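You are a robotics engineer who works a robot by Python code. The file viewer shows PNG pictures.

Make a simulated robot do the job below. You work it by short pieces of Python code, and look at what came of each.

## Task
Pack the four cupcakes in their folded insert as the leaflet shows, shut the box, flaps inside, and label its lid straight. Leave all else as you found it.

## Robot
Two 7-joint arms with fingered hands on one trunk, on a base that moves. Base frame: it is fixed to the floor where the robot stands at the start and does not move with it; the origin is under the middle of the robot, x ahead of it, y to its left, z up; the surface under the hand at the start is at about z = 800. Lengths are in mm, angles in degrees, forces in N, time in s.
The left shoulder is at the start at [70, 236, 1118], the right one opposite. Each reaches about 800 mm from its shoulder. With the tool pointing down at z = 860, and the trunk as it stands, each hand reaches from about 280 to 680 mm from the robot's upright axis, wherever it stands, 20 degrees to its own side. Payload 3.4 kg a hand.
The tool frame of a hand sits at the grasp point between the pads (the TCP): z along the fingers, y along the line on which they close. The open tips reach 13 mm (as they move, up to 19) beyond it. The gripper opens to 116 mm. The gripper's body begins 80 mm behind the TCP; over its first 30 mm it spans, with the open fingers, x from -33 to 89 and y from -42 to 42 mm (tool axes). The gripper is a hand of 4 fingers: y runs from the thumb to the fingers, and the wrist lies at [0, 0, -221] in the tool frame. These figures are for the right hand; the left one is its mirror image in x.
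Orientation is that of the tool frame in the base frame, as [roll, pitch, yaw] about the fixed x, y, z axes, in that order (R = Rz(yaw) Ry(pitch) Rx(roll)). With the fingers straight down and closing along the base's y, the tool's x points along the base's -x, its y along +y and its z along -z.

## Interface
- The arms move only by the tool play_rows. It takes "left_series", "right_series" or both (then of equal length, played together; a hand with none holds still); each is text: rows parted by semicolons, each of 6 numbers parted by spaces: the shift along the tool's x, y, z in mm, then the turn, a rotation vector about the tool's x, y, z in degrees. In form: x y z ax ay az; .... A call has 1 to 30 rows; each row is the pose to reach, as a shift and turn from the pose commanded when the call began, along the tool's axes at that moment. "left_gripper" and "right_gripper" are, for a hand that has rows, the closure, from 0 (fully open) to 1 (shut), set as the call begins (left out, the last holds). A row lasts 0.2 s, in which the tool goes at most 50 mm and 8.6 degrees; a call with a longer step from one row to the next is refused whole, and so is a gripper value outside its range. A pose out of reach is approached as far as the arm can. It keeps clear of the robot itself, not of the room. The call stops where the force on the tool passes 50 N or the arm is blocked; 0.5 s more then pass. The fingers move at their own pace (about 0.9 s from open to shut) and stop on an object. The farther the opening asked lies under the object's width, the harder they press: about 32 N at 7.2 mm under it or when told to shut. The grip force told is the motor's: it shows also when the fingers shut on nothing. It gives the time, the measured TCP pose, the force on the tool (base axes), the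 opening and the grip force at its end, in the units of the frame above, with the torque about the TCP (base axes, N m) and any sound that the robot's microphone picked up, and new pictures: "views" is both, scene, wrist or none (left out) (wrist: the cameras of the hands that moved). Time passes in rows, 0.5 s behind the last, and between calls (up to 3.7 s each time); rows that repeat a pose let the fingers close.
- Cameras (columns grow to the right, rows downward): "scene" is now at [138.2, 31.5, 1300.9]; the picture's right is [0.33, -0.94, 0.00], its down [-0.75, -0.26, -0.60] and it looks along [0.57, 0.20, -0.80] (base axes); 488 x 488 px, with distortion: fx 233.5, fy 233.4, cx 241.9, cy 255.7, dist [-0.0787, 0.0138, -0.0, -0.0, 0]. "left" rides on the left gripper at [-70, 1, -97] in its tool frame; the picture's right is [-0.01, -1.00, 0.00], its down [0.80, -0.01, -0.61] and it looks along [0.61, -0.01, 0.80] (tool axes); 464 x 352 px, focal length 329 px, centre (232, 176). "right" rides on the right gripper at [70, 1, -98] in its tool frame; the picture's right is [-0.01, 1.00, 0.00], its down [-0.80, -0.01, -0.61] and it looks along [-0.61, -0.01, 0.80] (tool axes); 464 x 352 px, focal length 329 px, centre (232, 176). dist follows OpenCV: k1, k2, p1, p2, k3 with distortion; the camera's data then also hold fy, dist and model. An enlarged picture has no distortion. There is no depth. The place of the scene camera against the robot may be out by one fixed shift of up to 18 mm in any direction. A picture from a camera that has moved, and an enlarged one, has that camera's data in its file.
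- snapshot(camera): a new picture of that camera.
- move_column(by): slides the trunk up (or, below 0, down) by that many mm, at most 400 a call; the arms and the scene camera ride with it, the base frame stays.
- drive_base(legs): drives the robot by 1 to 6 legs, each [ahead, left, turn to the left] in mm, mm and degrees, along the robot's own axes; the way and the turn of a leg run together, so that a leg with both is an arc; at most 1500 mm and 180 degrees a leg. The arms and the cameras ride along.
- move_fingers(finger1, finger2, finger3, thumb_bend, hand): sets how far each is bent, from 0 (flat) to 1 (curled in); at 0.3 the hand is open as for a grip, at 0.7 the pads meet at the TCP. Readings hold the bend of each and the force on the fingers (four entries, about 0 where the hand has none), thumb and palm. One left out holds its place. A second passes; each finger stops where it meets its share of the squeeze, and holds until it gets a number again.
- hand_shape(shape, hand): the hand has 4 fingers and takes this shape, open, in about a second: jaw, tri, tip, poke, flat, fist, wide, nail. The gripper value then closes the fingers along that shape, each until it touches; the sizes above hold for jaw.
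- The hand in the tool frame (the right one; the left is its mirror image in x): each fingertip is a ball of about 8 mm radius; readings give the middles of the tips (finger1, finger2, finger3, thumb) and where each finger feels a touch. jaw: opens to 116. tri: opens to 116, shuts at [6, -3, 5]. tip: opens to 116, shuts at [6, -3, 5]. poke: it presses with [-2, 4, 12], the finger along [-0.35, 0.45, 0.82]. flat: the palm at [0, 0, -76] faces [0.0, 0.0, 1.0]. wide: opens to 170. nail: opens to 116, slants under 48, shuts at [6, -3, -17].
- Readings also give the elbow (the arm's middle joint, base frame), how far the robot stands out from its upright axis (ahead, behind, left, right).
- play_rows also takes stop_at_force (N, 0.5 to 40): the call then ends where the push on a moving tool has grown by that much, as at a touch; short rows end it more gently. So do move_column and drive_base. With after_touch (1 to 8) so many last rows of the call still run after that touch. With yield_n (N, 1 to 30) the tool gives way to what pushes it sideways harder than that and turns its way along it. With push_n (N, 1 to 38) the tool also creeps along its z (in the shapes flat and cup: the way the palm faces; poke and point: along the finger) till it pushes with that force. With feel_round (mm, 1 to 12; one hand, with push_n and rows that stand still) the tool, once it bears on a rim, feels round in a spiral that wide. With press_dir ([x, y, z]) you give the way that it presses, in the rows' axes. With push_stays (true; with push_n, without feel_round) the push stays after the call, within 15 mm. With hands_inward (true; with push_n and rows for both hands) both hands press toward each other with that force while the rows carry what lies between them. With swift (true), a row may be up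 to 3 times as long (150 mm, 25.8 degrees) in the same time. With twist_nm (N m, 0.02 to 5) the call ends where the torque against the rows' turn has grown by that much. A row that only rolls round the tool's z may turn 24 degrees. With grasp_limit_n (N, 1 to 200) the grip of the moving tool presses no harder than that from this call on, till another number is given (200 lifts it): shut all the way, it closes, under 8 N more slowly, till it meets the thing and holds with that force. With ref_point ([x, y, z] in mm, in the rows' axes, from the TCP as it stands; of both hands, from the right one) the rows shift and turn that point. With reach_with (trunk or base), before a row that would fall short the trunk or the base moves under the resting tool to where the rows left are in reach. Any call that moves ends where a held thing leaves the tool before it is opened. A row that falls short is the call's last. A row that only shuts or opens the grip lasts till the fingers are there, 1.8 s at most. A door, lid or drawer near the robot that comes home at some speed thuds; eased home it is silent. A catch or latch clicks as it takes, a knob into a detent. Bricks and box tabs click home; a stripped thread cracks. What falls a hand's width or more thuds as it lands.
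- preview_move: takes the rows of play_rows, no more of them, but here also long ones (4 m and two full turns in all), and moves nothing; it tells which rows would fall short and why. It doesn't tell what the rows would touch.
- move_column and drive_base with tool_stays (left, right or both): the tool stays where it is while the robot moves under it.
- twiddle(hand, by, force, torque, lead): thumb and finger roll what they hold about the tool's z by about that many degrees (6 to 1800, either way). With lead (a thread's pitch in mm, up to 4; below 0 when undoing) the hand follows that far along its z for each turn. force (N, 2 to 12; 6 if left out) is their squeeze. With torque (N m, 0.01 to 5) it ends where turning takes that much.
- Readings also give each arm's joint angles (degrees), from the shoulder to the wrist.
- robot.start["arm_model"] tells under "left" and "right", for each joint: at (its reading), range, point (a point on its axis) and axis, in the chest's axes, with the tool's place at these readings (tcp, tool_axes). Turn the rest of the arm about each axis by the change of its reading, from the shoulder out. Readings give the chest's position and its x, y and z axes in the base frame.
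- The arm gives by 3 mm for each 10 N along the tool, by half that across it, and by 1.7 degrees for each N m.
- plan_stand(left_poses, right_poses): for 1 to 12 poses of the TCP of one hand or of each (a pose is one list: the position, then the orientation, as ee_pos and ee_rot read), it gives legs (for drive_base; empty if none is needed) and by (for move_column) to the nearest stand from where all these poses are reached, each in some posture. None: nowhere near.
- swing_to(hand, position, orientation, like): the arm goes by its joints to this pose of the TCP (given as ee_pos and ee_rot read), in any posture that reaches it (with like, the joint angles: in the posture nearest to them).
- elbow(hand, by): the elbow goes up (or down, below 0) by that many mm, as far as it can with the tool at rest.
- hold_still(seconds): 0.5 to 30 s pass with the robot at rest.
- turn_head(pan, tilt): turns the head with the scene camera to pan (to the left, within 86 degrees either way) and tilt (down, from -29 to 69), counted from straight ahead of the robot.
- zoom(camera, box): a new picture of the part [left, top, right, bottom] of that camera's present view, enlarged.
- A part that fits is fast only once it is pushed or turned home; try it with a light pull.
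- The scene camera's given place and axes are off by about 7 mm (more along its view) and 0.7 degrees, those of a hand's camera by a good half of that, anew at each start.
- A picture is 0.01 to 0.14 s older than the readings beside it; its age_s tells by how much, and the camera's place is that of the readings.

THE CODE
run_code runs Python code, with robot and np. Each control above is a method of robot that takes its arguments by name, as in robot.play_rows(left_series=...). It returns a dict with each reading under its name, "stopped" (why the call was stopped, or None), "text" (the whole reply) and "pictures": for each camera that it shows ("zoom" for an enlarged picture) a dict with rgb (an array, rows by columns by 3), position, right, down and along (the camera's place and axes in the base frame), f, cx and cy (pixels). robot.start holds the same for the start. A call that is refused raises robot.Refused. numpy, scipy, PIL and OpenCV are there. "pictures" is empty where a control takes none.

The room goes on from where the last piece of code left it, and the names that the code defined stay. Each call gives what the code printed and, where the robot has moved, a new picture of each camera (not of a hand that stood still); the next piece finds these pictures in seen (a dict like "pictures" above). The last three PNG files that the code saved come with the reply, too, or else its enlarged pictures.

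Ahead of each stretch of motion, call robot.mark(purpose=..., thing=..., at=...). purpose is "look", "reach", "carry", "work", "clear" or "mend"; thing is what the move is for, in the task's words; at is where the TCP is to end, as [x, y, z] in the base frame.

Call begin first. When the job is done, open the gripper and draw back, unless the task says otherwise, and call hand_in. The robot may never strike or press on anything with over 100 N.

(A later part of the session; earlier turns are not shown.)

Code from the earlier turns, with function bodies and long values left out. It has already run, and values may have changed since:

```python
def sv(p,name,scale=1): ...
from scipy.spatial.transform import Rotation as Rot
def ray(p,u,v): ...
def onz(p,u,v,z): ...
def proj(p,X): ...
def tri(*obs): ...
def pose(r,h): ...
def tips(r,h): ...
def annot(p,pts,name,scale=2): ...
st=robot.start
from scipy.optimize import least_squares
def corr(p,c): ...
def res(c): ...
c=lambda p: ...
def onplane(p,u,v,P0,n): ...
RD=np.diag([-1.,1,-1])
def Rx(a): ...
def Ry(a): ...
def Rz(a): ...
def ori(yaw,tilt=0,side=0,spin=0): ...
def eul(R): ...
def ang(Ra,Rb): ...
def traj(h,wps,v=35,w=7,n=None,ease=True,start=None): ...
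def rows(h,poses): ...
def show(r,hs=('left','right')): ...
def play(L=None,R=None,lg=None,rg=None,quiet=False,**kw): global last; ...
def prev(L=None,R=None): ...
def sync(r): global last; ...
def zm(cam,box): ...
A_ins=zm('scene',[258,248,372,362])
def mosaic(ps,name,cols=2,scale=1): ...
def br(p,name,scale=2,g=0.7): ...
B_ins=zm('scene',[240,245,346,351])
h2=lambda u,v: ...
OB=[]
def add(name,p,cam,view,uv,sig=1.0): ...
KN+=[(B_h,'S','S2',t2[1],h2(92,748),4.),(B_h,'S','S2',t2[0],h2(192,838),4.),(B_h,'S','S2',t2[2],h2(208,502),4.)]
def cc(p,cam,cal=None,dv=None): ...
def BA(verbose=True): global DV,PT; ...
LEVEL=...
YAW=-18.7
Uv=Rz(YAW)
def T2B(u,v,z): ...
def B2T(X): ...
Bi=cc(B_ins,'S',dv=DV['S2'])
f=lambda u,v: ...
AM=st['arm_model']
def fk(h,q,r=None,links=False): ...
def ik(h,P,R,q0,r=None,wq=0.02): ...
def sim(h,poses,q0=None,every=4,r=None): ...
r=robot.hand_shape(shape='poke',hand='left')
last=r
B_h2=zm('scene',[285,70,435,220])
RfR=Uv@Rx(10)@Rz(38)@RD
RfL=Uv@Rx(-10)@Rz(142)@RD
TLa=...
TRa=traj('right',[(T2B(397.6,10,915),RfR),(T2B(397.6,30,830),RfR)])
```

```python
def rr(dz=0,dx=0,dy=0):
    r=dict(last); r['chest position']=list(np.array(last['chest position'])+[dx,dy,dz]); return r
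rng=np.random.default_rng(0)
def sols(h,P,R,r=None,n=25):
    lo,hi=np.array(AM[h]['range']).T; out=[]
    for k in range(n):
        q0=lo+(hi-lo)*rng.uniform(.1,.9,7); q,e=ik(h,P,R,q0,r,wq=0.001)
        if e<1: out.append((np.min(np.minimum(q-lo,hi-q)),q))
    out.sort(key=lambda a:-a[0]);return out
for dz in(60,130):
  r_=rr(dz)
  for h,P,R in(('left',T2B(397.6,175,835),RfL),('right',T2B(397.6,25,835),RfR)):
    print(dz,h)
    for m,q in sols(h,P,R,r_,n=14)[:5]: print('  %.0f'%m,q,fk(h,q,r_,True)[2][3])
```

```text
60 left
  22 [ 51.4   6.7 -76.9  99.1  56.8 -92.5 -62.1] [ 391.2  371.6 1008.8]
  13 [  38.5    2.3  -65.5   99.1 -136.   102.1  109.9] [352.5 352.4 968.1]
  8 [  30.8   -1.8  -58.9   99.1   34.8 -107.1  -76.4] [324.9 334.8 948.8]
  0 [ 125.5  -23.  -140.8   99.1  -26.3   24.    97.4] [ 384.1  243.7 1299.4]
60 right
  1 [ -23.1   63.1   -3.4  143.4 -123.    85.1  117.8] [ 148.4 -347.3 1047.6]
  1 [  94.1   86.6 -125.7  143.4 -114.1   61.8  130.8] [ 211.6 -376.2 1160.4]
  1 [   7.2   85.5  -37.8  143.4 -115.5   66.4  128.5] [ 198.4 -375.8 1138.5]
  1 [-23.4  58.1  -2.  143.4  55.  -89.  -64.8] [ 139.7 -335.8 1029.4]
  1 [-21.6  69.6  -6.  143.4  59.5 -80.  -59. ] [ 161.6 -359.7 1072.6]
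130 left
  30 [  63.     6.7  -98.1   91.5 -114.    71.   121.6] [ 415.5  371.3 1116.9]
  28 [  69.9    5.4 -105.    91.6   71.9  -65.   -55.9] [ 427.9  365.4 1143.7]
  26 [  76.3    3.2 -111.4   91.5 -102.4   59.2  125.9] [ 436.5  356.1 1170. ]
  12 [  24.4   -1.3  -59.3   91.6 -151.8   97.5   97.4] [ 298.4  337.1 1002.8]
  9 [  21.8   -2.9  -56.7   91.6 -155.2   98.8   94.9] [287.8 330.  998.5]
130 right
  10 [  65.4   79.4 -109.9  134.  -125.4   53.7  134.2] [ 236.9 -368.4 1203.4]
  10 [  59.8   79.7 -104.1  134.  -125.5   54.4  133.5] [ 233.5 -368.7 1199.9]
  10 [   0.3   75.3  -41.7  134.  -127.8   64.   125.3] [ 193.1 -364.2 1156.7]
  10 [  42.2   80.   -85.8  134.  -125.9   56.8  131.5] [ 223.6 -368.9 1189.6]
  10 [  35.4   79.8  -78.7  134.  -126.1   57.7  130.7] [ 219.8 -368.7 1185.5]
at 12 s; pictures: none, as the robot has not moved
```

```python
r=robot.move_column(by=110);sync(r);show(r);print(r['chest position'])
for h in('left','right'): print(h,r[h+'_fingertips'],r[h+'_bend'])
TLa=traj('left',[(T2B(310,520,1010),ori(-75)),(T2B(360,350,975),ori(-160)),(T2B(397.6,190,915),RfL),(T2B(397.6,170,830),RfL)],w=8)
TRa=traj('right',[(T2B(397.6,10,915),RfR),(T2B(397.6,30,830),RfR)])
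prev(L=TLa[1::2]+[TLa[-1]]);prev(R=TRa)
q=sim('left',TLa)
```

```text
t 13.9 stopped: None
  left pos [438.1, 498.3, 1075.3] rot [-180.0, -0.1, 179.9] F [0.6, -0.2, 0.9] M [0.03, -0.02, -0.03] gap 0.0 grip 0.0 ff [0.0, 0.0, 0.0, 0.1, 0.1, 0.0] 
    q [-0.4, 75.8, 21.7, 128.7, 91.9, -115.3, 126.4] elbow [199.4, 638.1, 1166.3]
  right pos [536.2, -98.3, 1170.4] rot [179.8, 30.1, -130.3] F [-0.4, 0.5, 0.3] M [0.0, 0.01, 0.0] gap 0.0 grip 0.0 ff [0.0, 0.0, 0.0, 0.1, 0.0, 0.1] 
    q [78.9, 76.8, -50.6, 121.7, 105.1, -85.4, -92.5] elbow [257.2, -365.7, 1224.8]
[105.0, 133.8, 1223.4]
left [[-18.6, 12.6, -21.6], [18.8, 12.9, -21.1], [19.8, -12.7, -21.3], [-2.7, 1.1, 6.0]] [0.73, 0.73, 0.73, 0.22]
right [[19.1, 12.1, -21.7], [-19.2, 11.9, -20.8], [-19.1, -12.6, -21.2], [1.1, 0.2, 5.5]] [0.73, 0.73, 0.73, 0.3]
left hand would fall short: row 13, 14, 15, 16, 17, 18, 19, 20, 21, 22 (row 13: joint 1, 2 at its end (1 is at the shoulder); short by 22.0 mm and 9.0 degrees; another posture of the arm reaches the last pose; with reach_with the robot looks for a place from which the rows are in reach)
left fingertips at the last pose, as now bent (base frame): [[410.0, 45.0, 852.0], [431.0, 13.0, 856.0], [453.0, 27.0, 852.0], [428.0, 33.0, 826.0]]
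right hand would fall short: row 5, 6, 7, 8, 9, 10, 11, 12, 13, 14 (row 5: joint 4 at its end (1 is at the shoulder); short by 7.0 mm and 1.0 degrees; another posture of the arm reaches the last pose; with reach_with the robot looks for a place from which the rows are in reach)
right fingertips at the last pose, as now bent (base frame): [[363.0, -99.0, 850.0], [399.0, -87.0, 854.0], [407.0, -109.0, 851.0], [386.0, -100.0, 824.0]]
0 [ 440.   494.  1071.1] [  -0.2   76.7   19.8  128.5   91.6 -113.6  122.6] err 0.0 elbow [ 200.   636.5 1170.7] wrist [ 440.2  493.9 1292.6]
4 [ 447.4  473.9 1053.8] [   4.1   83.9    8.6  129.6   93.6 -103.8  109.2] err 0.0 elbow [ 203.2  640.5 1201.4] wrist [ 447.5  473.9 1275.3]
8 [ 454.7  446.5 1034.8] [-12.3 103.4  14.7 130.6 101.5 -83.1  92.3] err 0.0 elbow [ 215.2  632.3 1287.2] wrist [ 454.8  446.4 1256.3]
12 [ 459.9  408.  1015.5] [-26.2 114.3  23.5 131.6 103.7 -72.3  73.9] err 0.0 elbow [ 250.7  612.5 1322.8] wrist [ 459.8  408.  1237. ]
16 [ 459.7  354.7 1000.1] [-37.8 125.5  33.2 132.3 104.9 -64.6  54.2] err 0.0 elbow [ 297.2  581.2 1345.1] wrist [ 459.6  354.7 1221.6]
20 [456.9 284.6 988.4] [-48.3 139.3  44.4 130.2 105.9 -59.8  34. ] err 0.0 elbow [ 351.1  530.8 1355.4] wrist [ 456.8  284.7 1209.9]
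24 [453.  213.1 974.2] [-66.  147.   61.8 125.   98.9 -66.2  13.9] err 2.3 elbow [ 400.5  495.4 1310.7] wrist [ 452.   217.6 1196.3]
28 [448.2 143.1 958.9] [-66.  147.   59.9 127.8  95.3 -51.5 -12.2] err 39.3 elbow [ 400.6  495.8 1309.8] wrist [ 438.5  220.1 1185.3]
32 [442.7  86.6 940.4] [-66.  147.   56.7 129.2  92.8 -39.1 -35.4] err 75.9 elbow [ 400.7  496.5 1308.4] wrist [ 432.2  226.6 1170.1]
36 [437.7  53.3 916. ] [-66.  147.   53.  130.   91.  -30.9 -54.8] err 105.3 elbow [ 400.8  497.4 1306.8] wrist [ 428.9  235.1 1154. ]
40 [432.5  36.5 850.2] [-66.  147.   44.7 131.2  81.8 -22.5 -51.3] err 148.6 elbow [ 400.7  499.7 1303.3] wrist [ 421.8  256.8 1120.3]
41 [431.1  33.6 830. ] [-66.  147.   42.5 131.4  79.2 -20.6 -50. ] err 161.8 elbow [ 400.7  500.3 1302.4] wrist [ 420.1  263.2 1111.9]
at 14 s; pictures: scene, right, left
```

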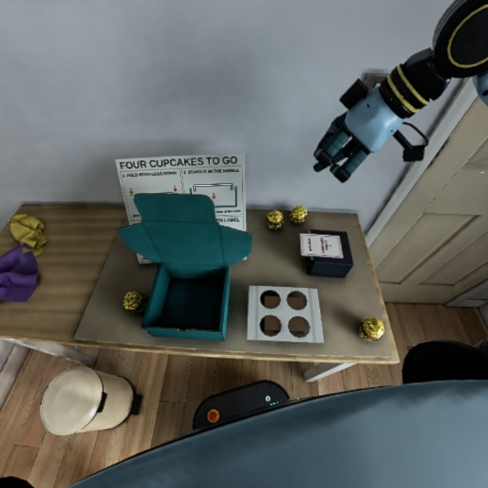

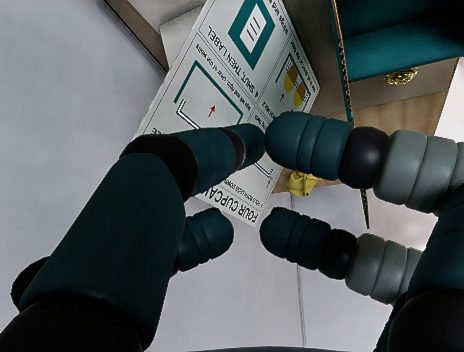

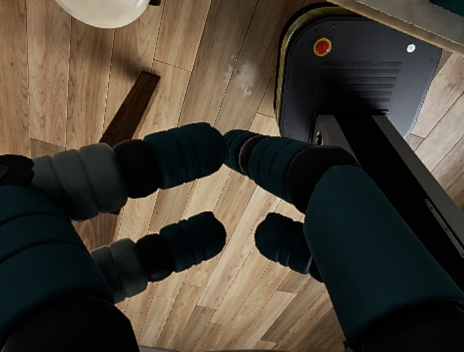

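```python
r_=rr(60)
def jpath(h,q0,q1,r=None,n=11):
    for s in np.linspace(0,1,n):
        q=np.array(q0)*(1-s)+np.array(q1)*s;P,R,L=fk(h,q,r,True)
        print('%.1f'%s,'tcp',B2T(P),'z',np.round(Uv.T@R[:,2],2),'cam',B2T(P+R@[-80 if h=='left' else 80,0,-98]),'wrist',B2T(L[5]),'elbow',B2T(L[3]))
qL,e=ik('left',T2B(397.6,190,900),RfL,np.array([60,6,-95,91.5,64,-75,-58.]),r_);print(qL,e)
jpath('left',last['left_joint angles'],qL,r_)
```

```text
[ 62.3  10.5 -93.   96.7  65.6 -76.2 -59.1] 0.0012104343942203521
0.0 tcp [ 254.7  610.1 1136.5] z [ 0.  0. -1.] cam [ 330.5  635.7 1234.5] wrist [ 254.6  610.  1358. ] elbow [ -15.   666.3 1227.2]
0.1 tcp [ 280.1  590.1 1100.1] z [ 0.  -0.1 -1. ] cam [ 357.5  604.1 1199.1] wrist [ 274.4  619.5 1319.5] elbow [  -1.1  660.3 1195.5]
0.2 tcp [ 308.8  558.9 1066.7] z [ 0.  -0.2 -1. ] cam [ 380.4  558.4 1171. ] wrist [ 299.9  613.7 1281.1] elbow [  19.7  651.7 1167.2]
0.3 tcp [ 338.4  516.9 1037.9] z [ 0.  -0.3 -0.9] cam [ 395.3  502.3 1149.9] wrist [ 329.5  592.3 1246. ] elbow [  46.4  640.7 1143.7]
0.4 tcp [ 365.6  466.1 1014.4] z [ 0.  -0.4 -0.9] cam [ 399.6  441.3 1133.7] wrist [ 359.9  556.2 1216.6] elbow [  77.6  627.  1126.1]
0.5 tcp [387.3 409.3 995.5] z [-0.  -0.4 -0.9] cam [ 392.3  381.3 1118.8] wrist [ 387.3  507.7 1194. ] elbow [ 111.5  611.  1115.2]
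0.6 tcp [401.4 350.7 979.5] z [-0.  -0.5 -0.9] cam [ 375.6  328.5 1101.4] wrist [ 407.9  450.3 1177.3] elbow [ 146.6  592.7 1111.1]
0.7 tcp [407.2 294.8 963.9] z [-0.1 -0.4 -0.9] cam [ 354.3  288.  1078.7] wrist [ 419.1  388.6 1164.2] elbow [ 181.2  572.3 1113.8]
0.8 tcp [406.  246.6 946.2] z [-0.1 -0.4 -0.9] cam [ 335.8  262.8 1050.2] wrist [ 420.   327.6 1151.9] elbow [ 213.7  550.1 1122.6]
0.9 tcp [401.2 210.5 924.8] z [-0.1 -0.3 -1. ] cam [ 327.3  253.1 1018.3] wrist [ 411.7  272.8 1137.2] elbow [ 243.   526.6 1136.7]
1.0 tcp [397.6 190.  900. ] z [-0.  -0.2 -1. ] cam [334.6 255.5 988. ] wrist [ 397.5  228.6 1118.1] elbow [ 268.   502.  1155.2]
at 14 s; pictures: none, as the robot has not moved
```

```python
r=robot.move_column(by=60);sync(r)
Pl=T2B(390,190,905)
robot.mark(purpose='reach',thing='left leg of the insert',at=list(np.round(Pl)))
qL,e=ik('left',Pl,RfL,np.array([62,10,-93,96,65,-76,-59.]))
r=robot.swing_to(hand='left',position=list(Pl),orientation=eul(RfL),like=list(qL));sync(r);show(r);print(r['chest position'])
TRa=traj('right',[(T2B(450,20,1000),Uv@Rx(10)@Rz(45)@Ry(-8)@RD),(T2B(397.6,12,875),RfR)])
TLb=traj('left',[(T2B(397.6,188,875),RfL)],n=len(TRa))
prev(L=TLb,R=TRa)
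```

```text
t 19.2 stopped: None
  left pos [429.7, 54.5, 904.6] rot [172.1, -6.0, -56.0] F [0.0, -1.0, 0.3] M [0.03, 0.03, 0.01] gap 0.0 grip 0.1 ff [0.1, 0.0, 0.1, 0.1, 0.0, 0.1] 
    q [60.7, 11.3, -91.8, 99.4, 63.6, -78.0, -57.6] elbow [409.4, 394.9, 1151.4]
  right pos [536.4, -101.5, 1230.8] rot [179.8, 30.1, -130.3] F [0.1, -0.1, 0.2] M [-0.02, -0.01, 0.02] gap 0.0 grip 0.0 ff [0.1, 0.1, 0.0, 0.0, 0.0, 0.0] 
    q [77.4, 76.9, -49.0, 122.1, 104.9, -85.5, -92.3] elbow [255.9, -366.0, 1286.0]
[105.5, 133.1, 1286.9]
every row is in reach
left fingertips at the last pose, as now bent (base frame): [[417.0, 63.0, 896.0], [438.0, 32.0, 900.0], [460.0, 46.0, 896.0], [435.0, 51.0, 869.0]]
right fingertips at the last pose, as now bent (base frame): [[357.0, -113.0, 895.0], [393.0, -100.0, 899.0], [401.0, -123.0, 896.0], [380.0, -114.0, 869.0]]
at 19 s; pictures: scene, right, left
```

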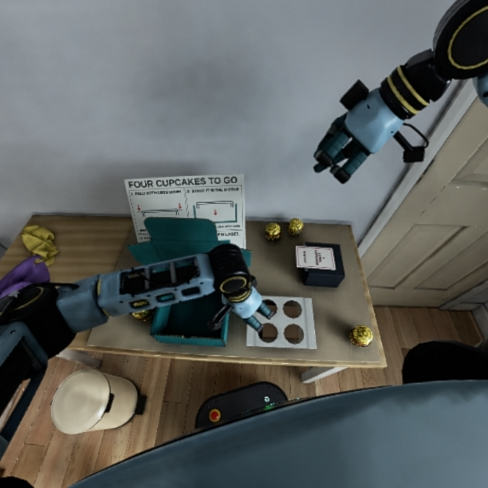

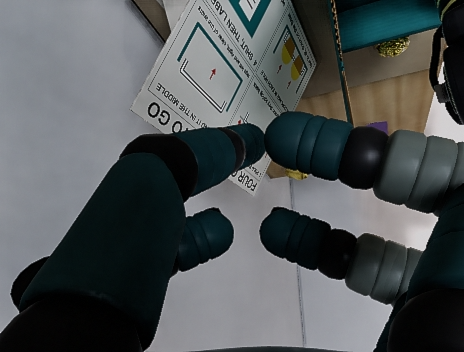

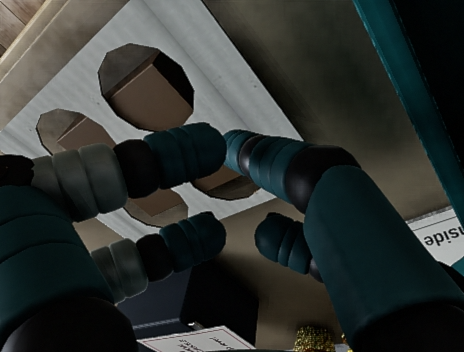

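```python
L3=zm('left',[0,0,464,352]);br(L3,'a.png')
robot.mark(purpose='reach',thing='legs of the insert',at=list(np.round(T2B(397.6,12,875))))
r=play(L=TLb,R=TRa)
L4=zm('left',[0,0,464,352]);br(L4,'b.png');R4=zm('right',[0,0,464,352]);br(R4,'c.png');r4=r
for h in('left','right'): print(h,r[h+'_fingertips'],[B2T(t) for t in tips(r,h)])
```

```text
t 22.7 stopped: None
  left pos [437.9, 51.7, 874.4] rot [172.1, -6.1, -56.6] F [0.3, 0.3, 0.2] M [-0.01, 0.02, 0.02] gap 0.0 grip 0.1 ff [0.0, 0.0, 0.0, 0.1, 0.0, 0.1] 
    q [58.6, 9.7, -93.4, 93.5, 62.3, -74.7, -61.2] elbow [405.9, 386.6, 1142.4]
  right pos [379.0, -115.8, 874.8] rot [172.1, 6.4, -161.3] F [-0.2, 0.3, 0.5] M [0.0, 0.0, -0.05] gap 0.0 grip 0.0 ff [0.1, 0.0, 0.1, 0.1, 0.0, 0.0] 
    q [35.5, 83.2, -80.1, 134.9, 53.7, -54.9, -50.3] elbow [212.5, -370.1, 1236.7]
  * left joints allow a turn about the tool's z of [110.0, -260.0]
  * right joints allow a turn about the tool's z of [220.0, -120.0]
left [[-18.6, 12.6, -21.6], [18.8, 12.9, -21.1], [19.8, -12.7, -21.3], [-2.7, 1.1, 6.0]] [array([375.8, 194.7, 895.4]), array([405. , 171.6, 898.9]), array([421.6, 190.8, 895.7]), array([395.4, 189.1, 868.4])]
right [[19.1, 12.1, -21.7], [-19.2, 11.9, -20.8], [-19.1, -12.6, -21.2], [1.1, 0.2, 5.5]] [array([373.5,   5.9, 895.7]), array([403.9,  29. , 899. ]), array([418.8,   9.8, 896.1]), array([395.2,  12.3, 869.3])]
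at 23 s; pictures: scene, right, left, a.png, b.png, c.png
```

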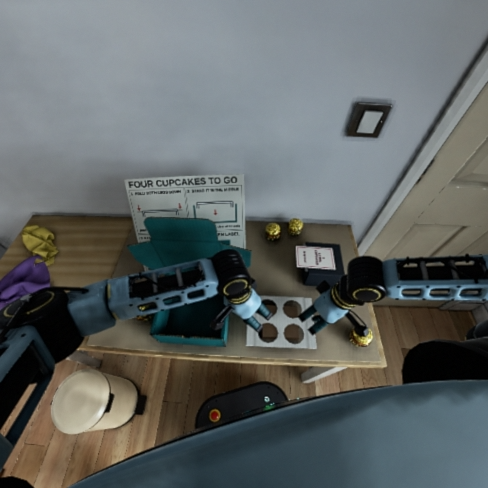

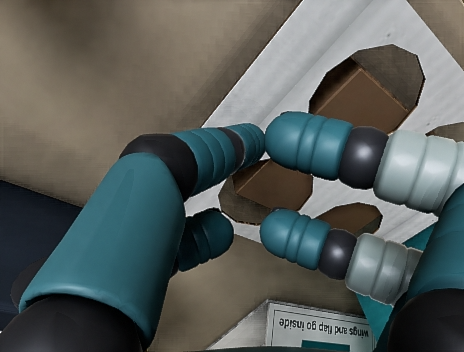

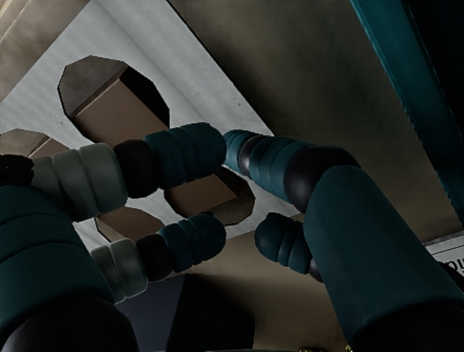

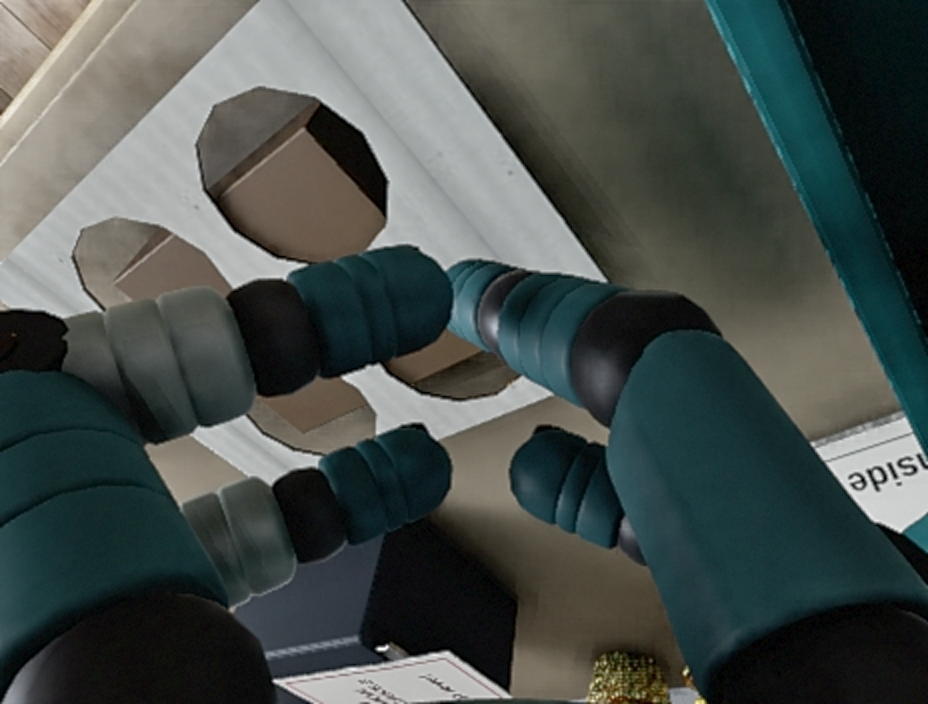

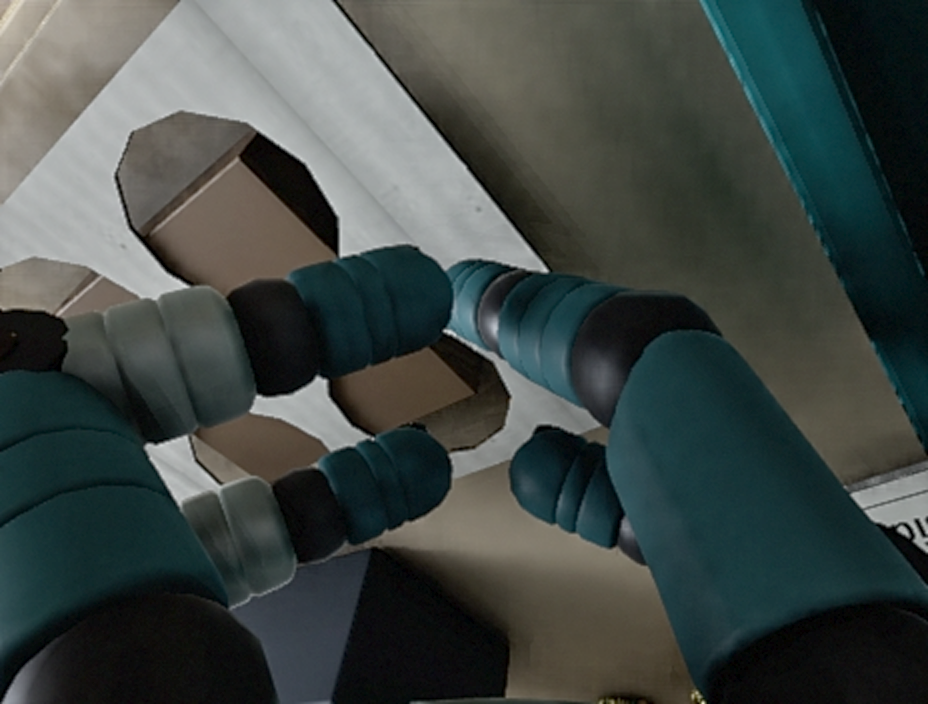

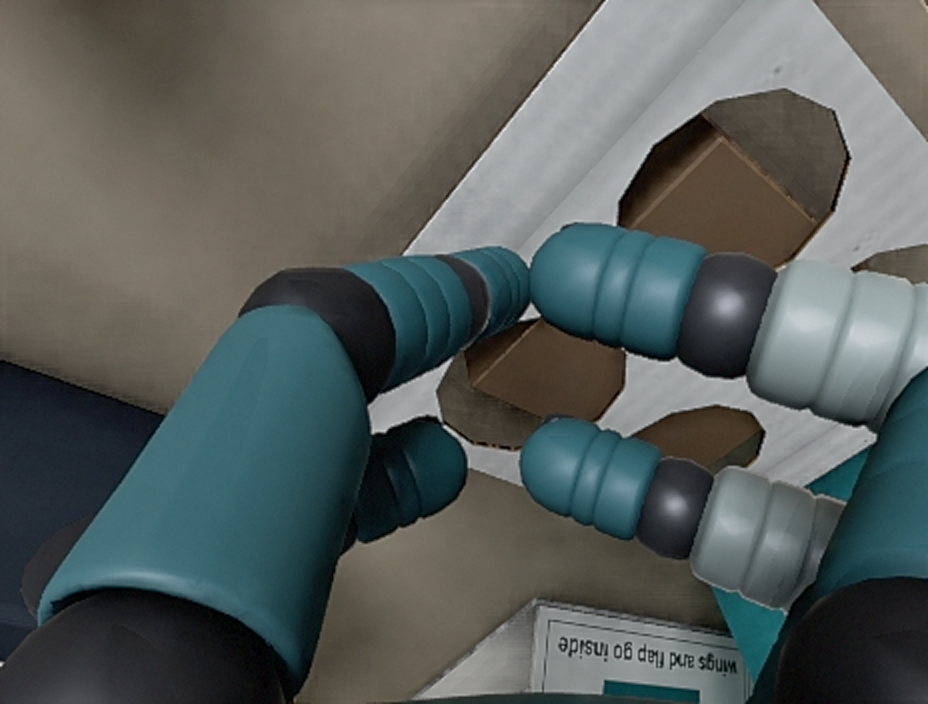

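```python
HC={'NL':(362.8,135.2),'NR':(362.8,65.6),'FL':(432.3,135.2),'FR':(432.5,65.4)}
HV={f'h{k}{a}':T2B(c_[0]+27.7*np.cos(np.radians(a)),c_[1]+27.7*np.sin(np.radians(a)),841.6) for k,c_ in HC.items() for a in range(0,360,30)}
picks={'L3':(L3,'L',[(260,86),(216,101),(196,139),(318,96),(387,178),(82,230),(116,216),(71,260),(467,400)]),
       'L4':(L4,'L',[(181,110),(134,130),(115,179),(250,124),(339,219),(510,398),(37,256),(330,399)]),
       'R4':(R4,'R',[(785,88),(834,108),(851,156),(719,102),(618,204),(437,399),(626,371),(765,433)])}
for v,(p,cam,pts) in picks.items():
    q=cc(p,cam)
    for uv in pts:
        d={n:np.linalg.norm(proj(q,X)-h2(*uv)) for n,X in HV.items()};n=min(d,key=d.get);print(v,uv,n,proj(q,HV[n])-h2(*uv))
for v,p,cam,n,uv in [('L3',L3,'L','kNL',(305,128)),('L3',L3,'L','kNR',(114,283)),('L4',L4,'L','kNL',(239,158)),('L4',L4,'L','kFL',(474,392)),('R4',R4,'R','kNR',(722,138)),('R4',R4,'R','kFR',(471,387)),('R4',R4,'R','lfBR',(537,601))]:
    print(v,n,proj(cc(p,cam),PT[n])-h2(*uv))
for h,p,cam,uvs in(('right',R4,'R',[(582,274),(562,459),(425,460)]),('left',L4,'L',[(402,297),(410,466),(552,470)])):
    print(h,[proj(cc(p,cam),t)-h2(*uv) for t,uv in zip(tips(r4,h),uvs)],[proj(p,t)-h2(*uv) for t,uv in zip(tips(r4,h),uvs)])
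```

```text
L3 (260, 86) hNL150 [-6.3  2.2]
L3 (216, 101) hNL180 [-6.8  4.2]
L3 (196, 139) hNL210 [-6.4  5.2]
L3 (318, 96) hNL120 [-6.7  2.5]
L3 (387, 178) hNL60 [-3.4  4.2]
L3 (82, 230) hNR180 [-6.1  2.6]
L3 (116, 216) hNR150 [-6.3  3.4]
L3 (71, 260) hNR210 [-5.8  1.7]
L3 (467, 400) hFL330 [-6.6  4.8]
L4 (181, 110) hNL150 [-9.2  6.4]
L4 (134, 130) hNL180 [-10.5   7.3]
L4 (115, 179) hNL210 [-9.4  5.4]
L4 (250, 124) hNL120 [-9.9  5.4]
L4 (339, 219) hNL60 [-6.5  6.1]
L4 (510, 398) hFL60 [-2.5  6.7]
L4 (37, 256) hNR150 [-10.3   7.1]
L4 (330, 399) hFL240 [-6.1  5.4]
R4 (785, 88) hNR210 [1.4 4.3]
R4 (834, 108) hNR180 [2.  5.7]
R4 (851, 156) hNR150 [1.6 5.2]
R4 (719, 102) hNR240 [-0.3  3.6]
R4 (618, 204) hNR300 [0.8 2.7]
R4 (437, 399) hFR300 [-0.8 -1.9]
R4 (626, 371) hFR150 [ 0.4 -5.6]
R4 (765, 433) hFL150 [1.2 1.9]
L3 kNL [-3.7  1.8]
L3 kNR [-4.7  3.4]
L4 kNL [-5.7  5.4]
L4 kFL [-1.8  7.3]
R4 kNR [-1.6  3.1]
R4 kFR [-3.6 -1.3]
R4 lfBR [0.6 1.4]
right [array([-0.4,  2.2]), array([-2.6,  4.9]), array([-5.7,  5.3])] [array([-15.1,  17. ]), array([-14.1,  14.8]), array([-15.8,  15.2])]
left [array([-10.7,  10.9]), array([-8.1, 14. ]), array([-6.1, 14.8])] [array([-10.7,  10.9]), array([-8.1, 14. ]), array([-6.1, 14.8])]
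at 23 s; pictures: none, as the robot has not moved
```

```python
for v,(p,cam,pts) in picks.items():
    q=cc(p,cam)
    for uv in pts:
        if uv==(626,371): continue
        d={n:np.linalg.norm(proj(q,X)-h2(*uv)) for n,X in HV.items()};n=min(d,key=d.get);add(n,p,cam,v,h2(*uv),1.0)
used={o[0] for o in OB if o[0] in HV}
# scene picks of hole vertices (B_ins)
Bv=[(201,307),(425,316),(310,214),(317,411),(484,317),(711,329),(586,226),(609,426),(199,573),(442,585),(317,467),(324,698),(504,587),(750,600),(614,482),(641,716),(262,680),(216,634),(386,686),(427,642),(257,480),(214,519),(414,365),(373,400),(699,281),(651,240),(742,656),(703,701),(576,697),(526,648),(524,368),(496,268)]
Av=[(188,416),(200,376),(240,347),(291,340),(386,488),(347,520),(291,529),(235,510),(396,443),(421,571),(432,521),(471,489),(525,483),(647,599),(639,652),(600,687),(540,692),(476,668),(316,241),(328,206),(364,179),(411,171),(514,263),(505,301),(472,330),(421,337),(543,374),(554,334),(591,304),(638,297),(753,399),(748,443),(714,475),(661,480)]
for p,view,L_ in((B_ins,'S2',Bv),(A_ins,'S1',Av)):
    q=cc(p,'S',dv=DV[view])
    for uv in L_:
        d={n:np.linalg.norm(proj(q,X)-h2(*uv)) for n,X in HV.items()};n=min(d,key=d.get)
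        if n in used and d[n]<4: add(n,p,'S',view,h2(*uv),1.0)
cnt={n:sum(o[0]==n for o in OB) for n in used};print(cnt)
OB[:]=[o for o in OB if o[0] not in used or cnt[o[0]]>1]
for n in used:
    if cnt[n]>1: LEVEL.append(('iFL',n))
for v,p,cam,n,uv in [('L3',L3,'L','kNL',(305,128)),('L3',L3,'L','kNR',(114,283)),('L4',L4,'L','kNL',(239,158)),('L4',L4,'L','kFL',(474,392)),('R4',R4,'R','kNR',(722,138)),('R4',R4,'R','kFR',(471,387)),('R4',R4,'R','lfBR',(537,601))]: add(n,p,cam,v,h2(*uv),1.5)
for h,p,cam,v,uvs in(('right',R4,'R','R4',[(582,274),(562,459),(425,460)]),('left',L4,'L','L4',[(402,297),(410,466),(552,470)])):
    for t,uv in zip(tips(r4,h),uvs): KN.append((p,cam,v,t,h2(*uv),5.))
BA()
for n in PT:
    if n[0]!='h': print(n,B2T(PT[n]))
print(np.mean([B2T(PT[n])-B2T(HV[n]) for n in PT if n in HV],0))
```

```text
{'hNR180': 4, 'hFR300': 2, 'hNL60': 4, 'hNL210': 4, 'hNR210': 4, 'hFL150': 1, 'hNL180': 4, 'hNL150': 3, 'hNR150': 4, 'hFL60': 2, 'hNR240': 3, 'hNL120': 4, 'hNR300': 2, 'hFL240': 3, 'hFL330': 1}
{'S': [-0.83, 0.55, -3.35, 0.08, -0.09, 0.5, -0.03, 10.42, 4.44], 'R': [-4.01, 4.72, 2.54, 0.09, -0.15, 0.13], 'L': [-2.33, 3.11, -2.71, 0.06, 0.03, -0.03]}
{'L3': [-0.06, 0.09, -0.3, 0.03, -0.01, -0.01], 'L4': [-0.03, -0.23, 0.69, -0.03, 0.01, 0.01], 'R0': [-0.04, -0.25, -0.17, -0.01, 0.01, -0.01], 'R2': [-0.05, -0.04, 0.15, -0.02, -0.02, 0.01], 'R4': [0.26, 0.08, 0.09, 0.03, 0.01, -0.03], 'S0': [-0.04, 0.21, -0.32, 0.02, 0.03, 0.0], 'S1': [0.07, -0.25, 0.03, 0.01, -0.01, 0.03], 'S2': [-0.03, 0.09, 0.32, -0.02, -0.0, -0.04]}
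rms 0.5574114650518812
big [('wRb', 'S1', [-1.5, 0.8]), ('wRb', 'S2', [0.5, -2.4]), ('lfBL', 'S1', [-0.3, -1.8]), ('hNL210', 'L3', [-0.2, 2.0]), ('hFR300', 'R4', [-0.1, -3.4]), ('hNR240', 'S2', [0.2, 1.7]), ('hNR180', 'S1', [3.6, 1.4])]
kn [-1.3  0.1 -0.4  0.6  1.3 -0.1 -0.6 -0.1  0.2  0.2  0.2 -0.3 -0.1 -0.2  0.4 -0.3  1.  -0.2  0.4 -0.4 -0.1  0.4 -0.8  0.6 -0.1 -0.2 -0.   0.4 -0.
  0.6]
bFRt [499.8 246.6 889.7]
bNLb [326.8 431.4 811.4]
bNLt [326.1 432.5 889.8]
bNRb [327.  246.9 811.4]
bNRt [327.8 246.6 889.8]
c1 [715.7 117.6 869.1]
c2 [714.2  40.1 890.5]
c3 [ 366.  -117.7  867.7]
c4 [398.2 483.6 879. ]
foot [762.9 222.5 811.4]
iFL [469.8 191.5 841. ]
iFR [469.6   8.3 841. ]
iNL [326.2 191.5 841. ]
iNR [326.7   8.2 841. ]
kFL [441.8 149.1 839.3]
kFR [442.3  50.5 838.3]
kNL [353.4 148.8 838.8]
kNR [353.8  50.5 838.5]
laFL [620.3  50.2 886.7]
laFR [617.7 -62.9 886.7]
laNL [544.3  53.  886.7]
laNR [541.8 -60.5 886.6]
lfBL [539.3 531.7 812.3]
lfBR [572.8 202.4 812.3]
lfTL [ 686.4  544.7 1074. ]
lfTR [ 718.4  217.7 1075.1]
lidL [ 500.5  422.7 1055. ]
lidR [ 499.8  258.9 1056.1]
notchL [329.6 351.4 887. ]
notchR [329.3 329.6 886.9]
wLt [ 497.3  490.1 1025.6]
wRb [497.2 188.9 964.2]
wRt [ 497.8  188.8 1025.6]
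[ 0.2 -0.6 -0.6]
at 23 s; pictures: none, as the robot has not moved
```

```python
TIP={'right':np.array([1.1,0.2,5.5]),'left':np.array([-2.7,1.1,6.0])}
def legtip(h,th,s=15,off=9.0,u=398.0,zc=840.0):
    t=np.radians(th); a=s*np.cos(t)+off*np.sin(t); d=s*np.sin(t)-off*np.cos(t)
    return T2B(u,169.4+a if h=='left' else 30.3-a,zc-d)
RF={'left':RfL,'right':RfR}
def tp(h,X,R=None):
    R=RF[h] if R is None else R; return (X-R@TIP[h],R)
TT={h:[tp(h,legtip(h,0,off=o)) for o in(22,15,10)]+[tp(h,legtip(h,th)) for th in range(10,71,10)] for h in RF}
prev(L=TT['left']+[tp('left',legtip('left',120))],R=TT['right']+[tp('right',legtip('right',120))])
robot.mark(purpose='work',thing='fold both legs of the insert',at=list(np.round(TT['right'][-1][0])))
r=play(L=TT['left'],R=TT['right'],stop_at_force=12)
for h in('left','right'): print(h,r[h+'_fingertips'][3],B2T(tips(r,h)[3]),B2T(legtip(h,70)),B2T(r[h+'_contact_force']))
Z=zm('scene',[225,275,345,375]);br(Z,'a.png')
```

```text
every row is in reach
left fingertips at the last pose, as now bent (base frame): [[415.0, 45.0, 849.0], [435.0, 14.0, 854.0], [457.0, 27.0, 850.0], [432.0, 33.0, 823.0]]
right fingertips at the last pose, as now bent (base frame): [[364.0, -97.0, 848.0], [400.0, -84.0, 852.0], [408.0, -107.0, 849.0], [387.0, -97.0, 822.0]]
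t 25.6 stopped: None
  left pos [439.4, 46.8, 837.5] rot [172.1, -6.0, -56.5] F [0.1, 2.7, 3.8] M [-0.04, -0.03, 0.0] gap 0.0 grip 0.1 ff [0.0, 0.0, 0.1, 0.0, 3.5, 0.0] 
    q [55.2, 7.1, -95.4, 86.1, 60.1, -70.3, -64.0] elbow [397.6, 376.6, 1131.6]
  right pos [382.3, -113.5, 835.8] rot [172.2, 6.4, -161.1] F [-0.2, -2.1, 2.7] M [-0.02, 0.01, 0.0] gap 0.0 grip 0.0 ff [0.0, 0.0, 0.0, 0.0, 3.3, 0.0] 
    q [37.0, 77.3, -86.8, 127.4, 49.2, -51.1, -49.1] elbow [226.4, -364.1, 1215.3]
  * left_touch [None, None, None, [4.3, 1.2, 12.6]]
  * right_touch [None, None, None, [-1.7, 2.9, 10.6]]
  * left joints allow a turn about the tool's z of [110.0, -260.0]
  * right joints allow a turn about the tool's z of [220.0, -120.0]
left [-1.4, -0.1, 6.5] [400.1 185.  830.9] [398. 183. 829.] [-0.8  2.6  3.8]
right [0.8, -1.1, 5.8] [398.6  14.7 829.9] [398.   16.7 829. ] [ 0.5 -2.1  2.7]
at 26 s; pictures: scene, right, left, a.png
```

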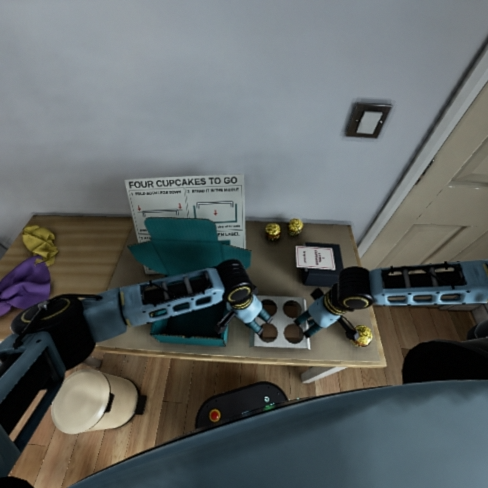

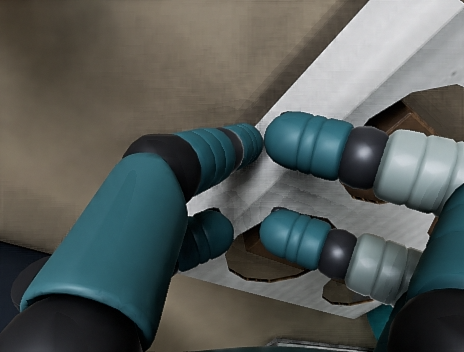

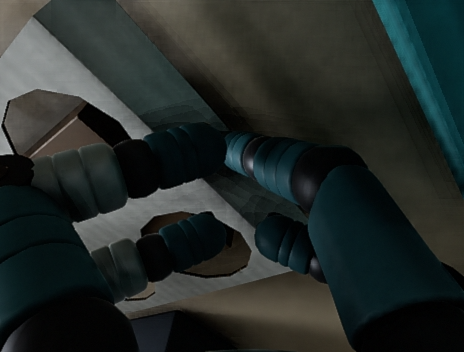

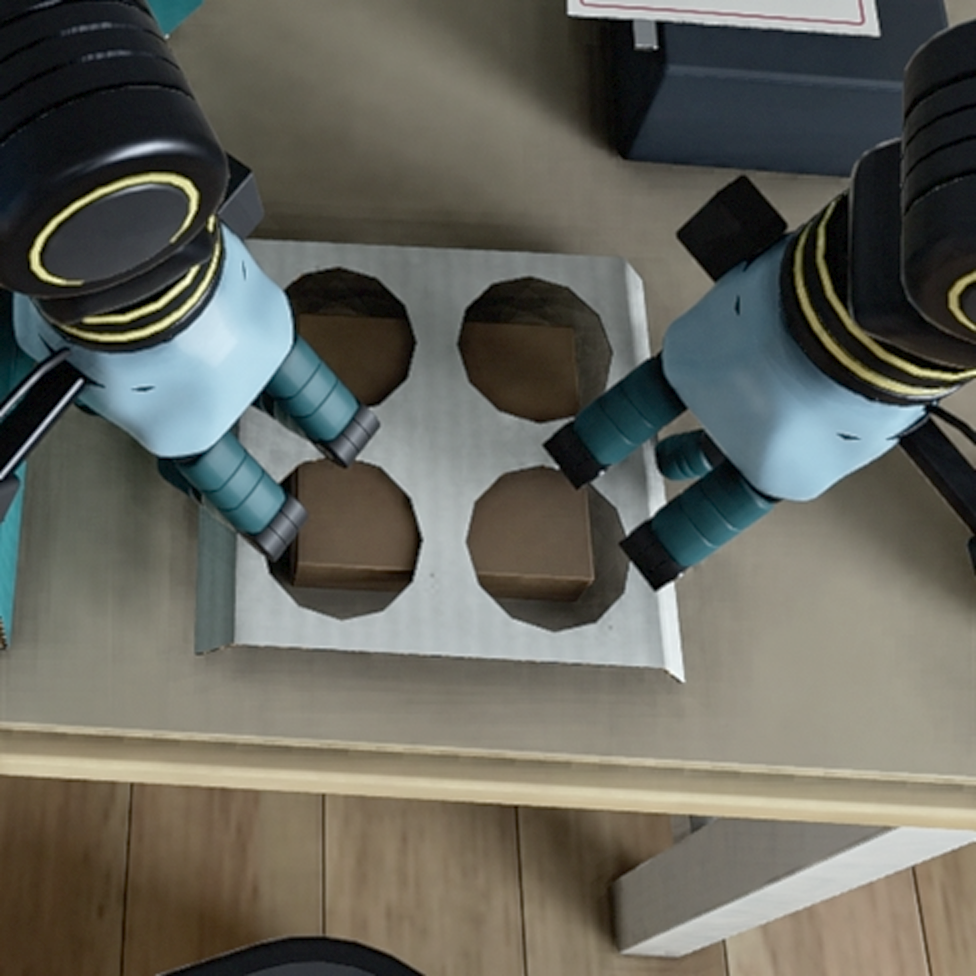

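```python
eu,ev,ez=Uv.T
def onu(p,cam,uv,u): return B2T(onplane(cc(p,cam),*h2(*uv),T2B(u,0,0),eu))
def onv(p,cam,uv,v): return B2T(onplane(cc(p,cam),*h2(*uv),T2B(0,v,0),ev))
def onzz(p,cam,uv,z): return B2T(onz(cc(p,cam),*h2(*uv),z))
print([onu(Z,'S',uv,326.4) for uv in[(195,652),(234,644),(685,682),(663,666)]])
print([onzz(Z,'S',uv,841) for uv in[(234,644),(663,666),(626,258),(342,619),(556,631)]])
```

```text
[array([326.4, 182.9, 825. ]), array([326.4, 170.3, 839.5]), array([326.4,  19.4, 822.1]), array([326.4,  31.4, 842.7])]
[array([326.1, 170.4, 841. ]), array([326.8,  30.9, 841. ]), array([469.7,  29.6, 841. ]), array([335.9, 135. , 841. ]), array([335.9,  64.9, 841. ])]
at 26 s; pictures: none, as the robot has not moved
```

```python
TT={h:[tp(h,legtip(h,th)) for th in (80,90,100,110,118,125)] for h in RF}
robot.mark(purpose='work',thing='fold both legs of the insert',at=list(np.round(TT['right'][-1][0])))
r=play(L=TT['left'],R=TT['right'],stop_at_force=12)
for h in('left','right'): print(h,r[h+'_fingertips'][3],[B2T(t) for t in tips(r,h)],B2T(legtip(h,125)),B2T(r[h+'_contact_force']))
Z=zm('scene',[235,290,325,370]);br(Z,'a.png')
```

```text
t 27.5 stopped: None
  left pos [434.5, 32.4, 830.0] rot [172.2, -6.0, -56.4] F [0.5, 3.5, 0.1] M [0.02, -0.02, 0.0] gap 0.0 grip 0.2 ff [0.1, 0.0, 0.0, 0.0, 3.2, 0.0] 
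    q [54.2, 4.2, -96.0, 83.1, 59.2, -69.8, -63.5] elbow [394.4, 362.9, 1123.7]
  right pos [387.2, -99.8, 828.0] rot [172.3, 6.4, -161.2] F [-1.3, -3.2, 1.1] M [-0.03, -0.02, 0.01] gap 0.0 grip 0.0 ff [0.0, 0.0, 0.8, 0.0, 3.0, 0.1] 
    q [36.7, 73.7, -86.7, 126.2, 47.5, -52.7, -46.9] elbow [233.4, -359.0, 1203.6]
  * left_touch [None, None, None, [2.0, 4.2, 5.1]]
  * right_touch [None, None, [-15.2, -8.8, -11.7], [-1.8, 4.7, 5.5]]
  * left joints allow a turn about the tool's z of [110.0, -240.0]
  * right joints allow a turn about the tool's z of [290.0, -130.0]
left [-2.2, -1.5, 6.2] [array([378.8, 175.2, 851. ]), array([408. , 152.2, 854.5]), array([424.6, 171.4, 851.3]), array([400.4, 171.4, 823.5])] [398.  168.2 822.6] [-0.6  3.5  0.1]
right [1.9, 0.0, 5.5] [array([376.1,  23.7, 848.9]), array([406.4,  46.9, 852.2]), array([421.4,  27.7, 849.3]), array([397.3,  29.4, 822.4])] [398.   31.5 822.6] [-0.2 -3.4  1.1]
at 28 s; pictures: scene, right, left, a.png
```

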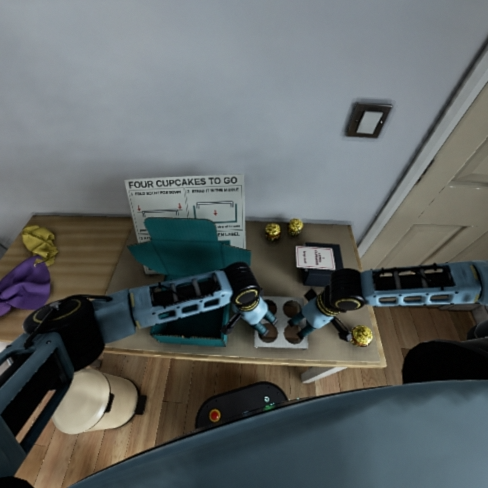

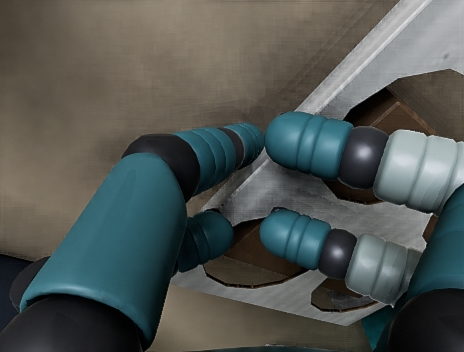

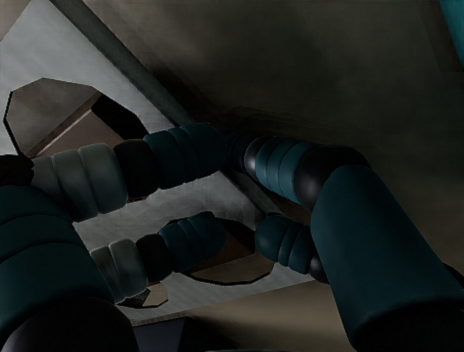

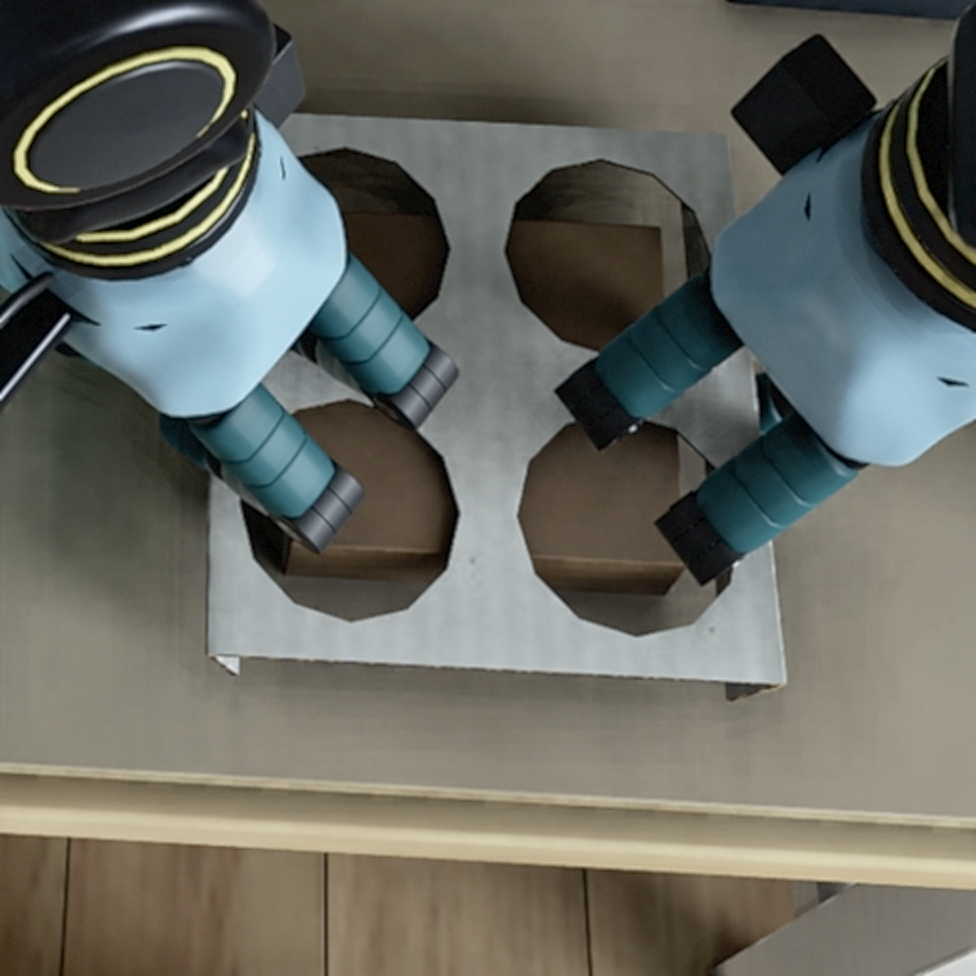

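```python
def legang(Z,cre,end,side,z=841):
    q=cc(Z,'S');C=onzz(Z,'S',cre,z);best=[]
    for th in np.arange(40,160,.5):
        t=np.radians(th);E=C+np.array([0,side*22*np.cos(t),-22*np.sin(t)])+np.array([0,0,0])
        best.append((np.linalg.norm(proj(q,T2B(*E))-h2(*end)),th))
    return C,min(best)
print(legang(Z,(208,655),(238,674),1),legang(Z,(786,683),(727,699),-1))
TT={h:[tp(h,legtip(h,th)) for th in (112,98,85,72)]+[tp(h,legtip(h,72,off=13))] for h in RF}
robot.mark(purpose='clear',thing='legs of the insert',at=list(np.round(TT['right'][-1][0])))
r=play(L=TT['left'],R=TT['right'])
for h in('left','right'): print(h,B2T(tips(r,h)[3]),B2T(r[h+'_contact_force']))
Z=zm('scene',[235,290,325,370]);br(Z,'a.png')
```

```text
(array([325.4, 169.8, 841. ]), (np.float64(0.9080495341572007), np.float64(112.5))) (array([326.5,  29.9, 841. ]), (np.float64(0.37033971193925735), np.float64(117.0)))
t 30.0 stopped: None
  left pos [439.8, 49.1, 836.4] rot [172.1, -6.0, -56.6] F [-0.1, -0.1, 0.3] M [0.01, 0.03, -0.01] gap 0.0 grip 0.0 ff [0.0, 0.0, 0.0, 0.0, 0.7, 0.1] 
    q [55.1, 7.6, -95.3, 86.5, 59.9, -70.3, -64.2] elbow [395.5, 377.2, 1128.0]
  right pos [381.7, -115.2, 835.1] rot [172.2, 6.4, -161.2] F [-0.1, -1.0, -0.4] M [-0.01, -0.01, -0.03] gap 0.0 grip 0.0 ff [0.0, 0.1, 0.1, 0.1, 0.8, 0.0] 
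    q [36.6, 77.6, -86.6, 127.6, 49.1, -50.9, -49.1] elbow [221.3, -364.1, 1217.6]
  * left_touch [None, None, None, [1.5, 5.0, 9.7]]
  * right_touch [None, None, None, [-1.7, 5.8, 9.9]]
  * left joints allow a turn about the tool's z of [110.0, -260.0]
  * right joints allow a turn about the tool's z of [220.0, -120.0]
left [401.  187.1 830.6] [-0.1 -0.1  0.3]
right [397.   13.1 829.5] [ 0.2 -1.  -0.4]
at 30 s; pictures: scene, right, left, a.png
```

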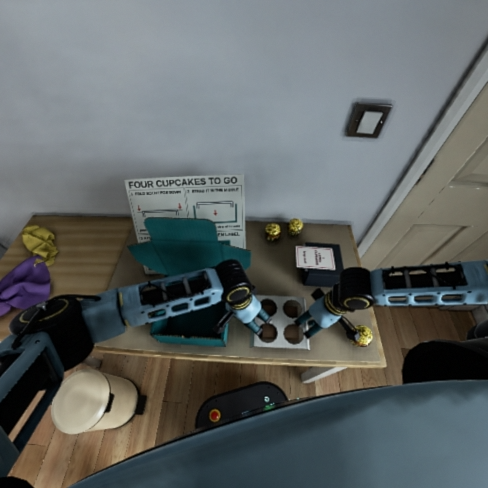

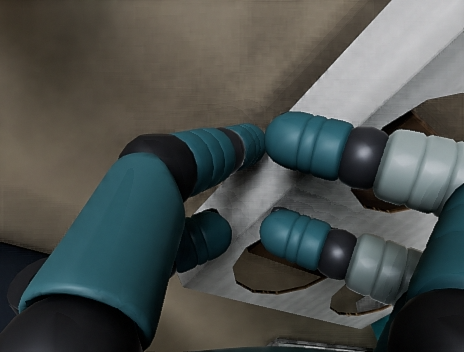

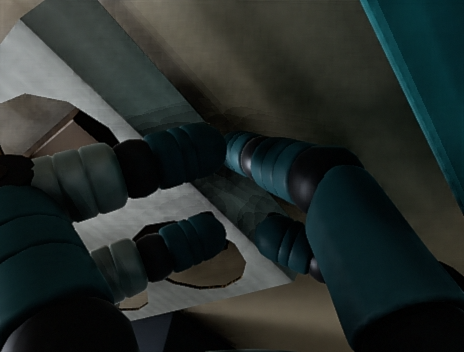

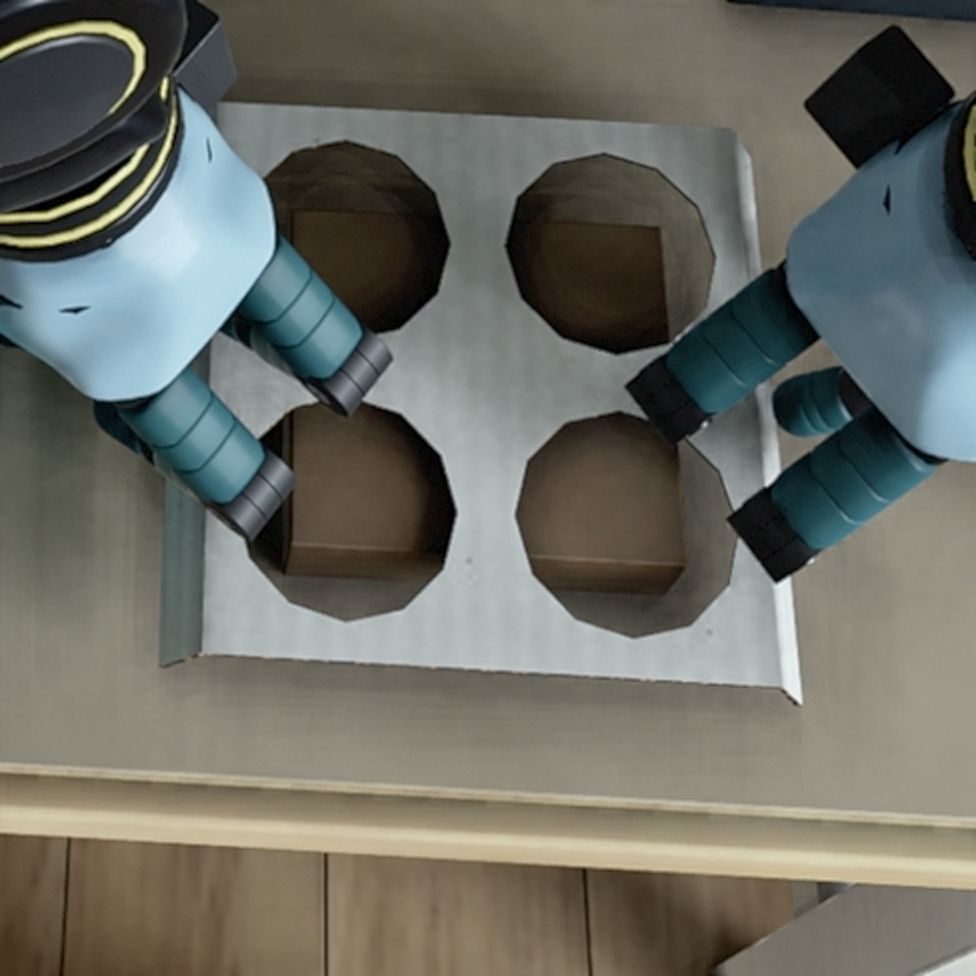

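```python
Z5s=Z;L5=zm('left',[0,0,464,352]);R5=zm('right',[0,0,464,352]);br(L5,'b.png',g=0.5);br(R5,'c.png')
print(legang(Z,(202,654),(160,667),1),legang(Z,(782,688),(802,705),-1))
print(onzz(Z,'S',(735,128),841),onzz(Z,'S',(220,102),841))
```

```text
(array([325.6, 171.3, 841. ]), (np.float64(1.524285571972602), np.float64(63.0))) (array([325.3,  30.9, 841. ]), (np.float64(1.4355604426504085), np.float64(64.5)))
[471.5  28.6 841. ] [471.8 170.2 841. ]
at 30 s; pictures: b.png, c.png
```

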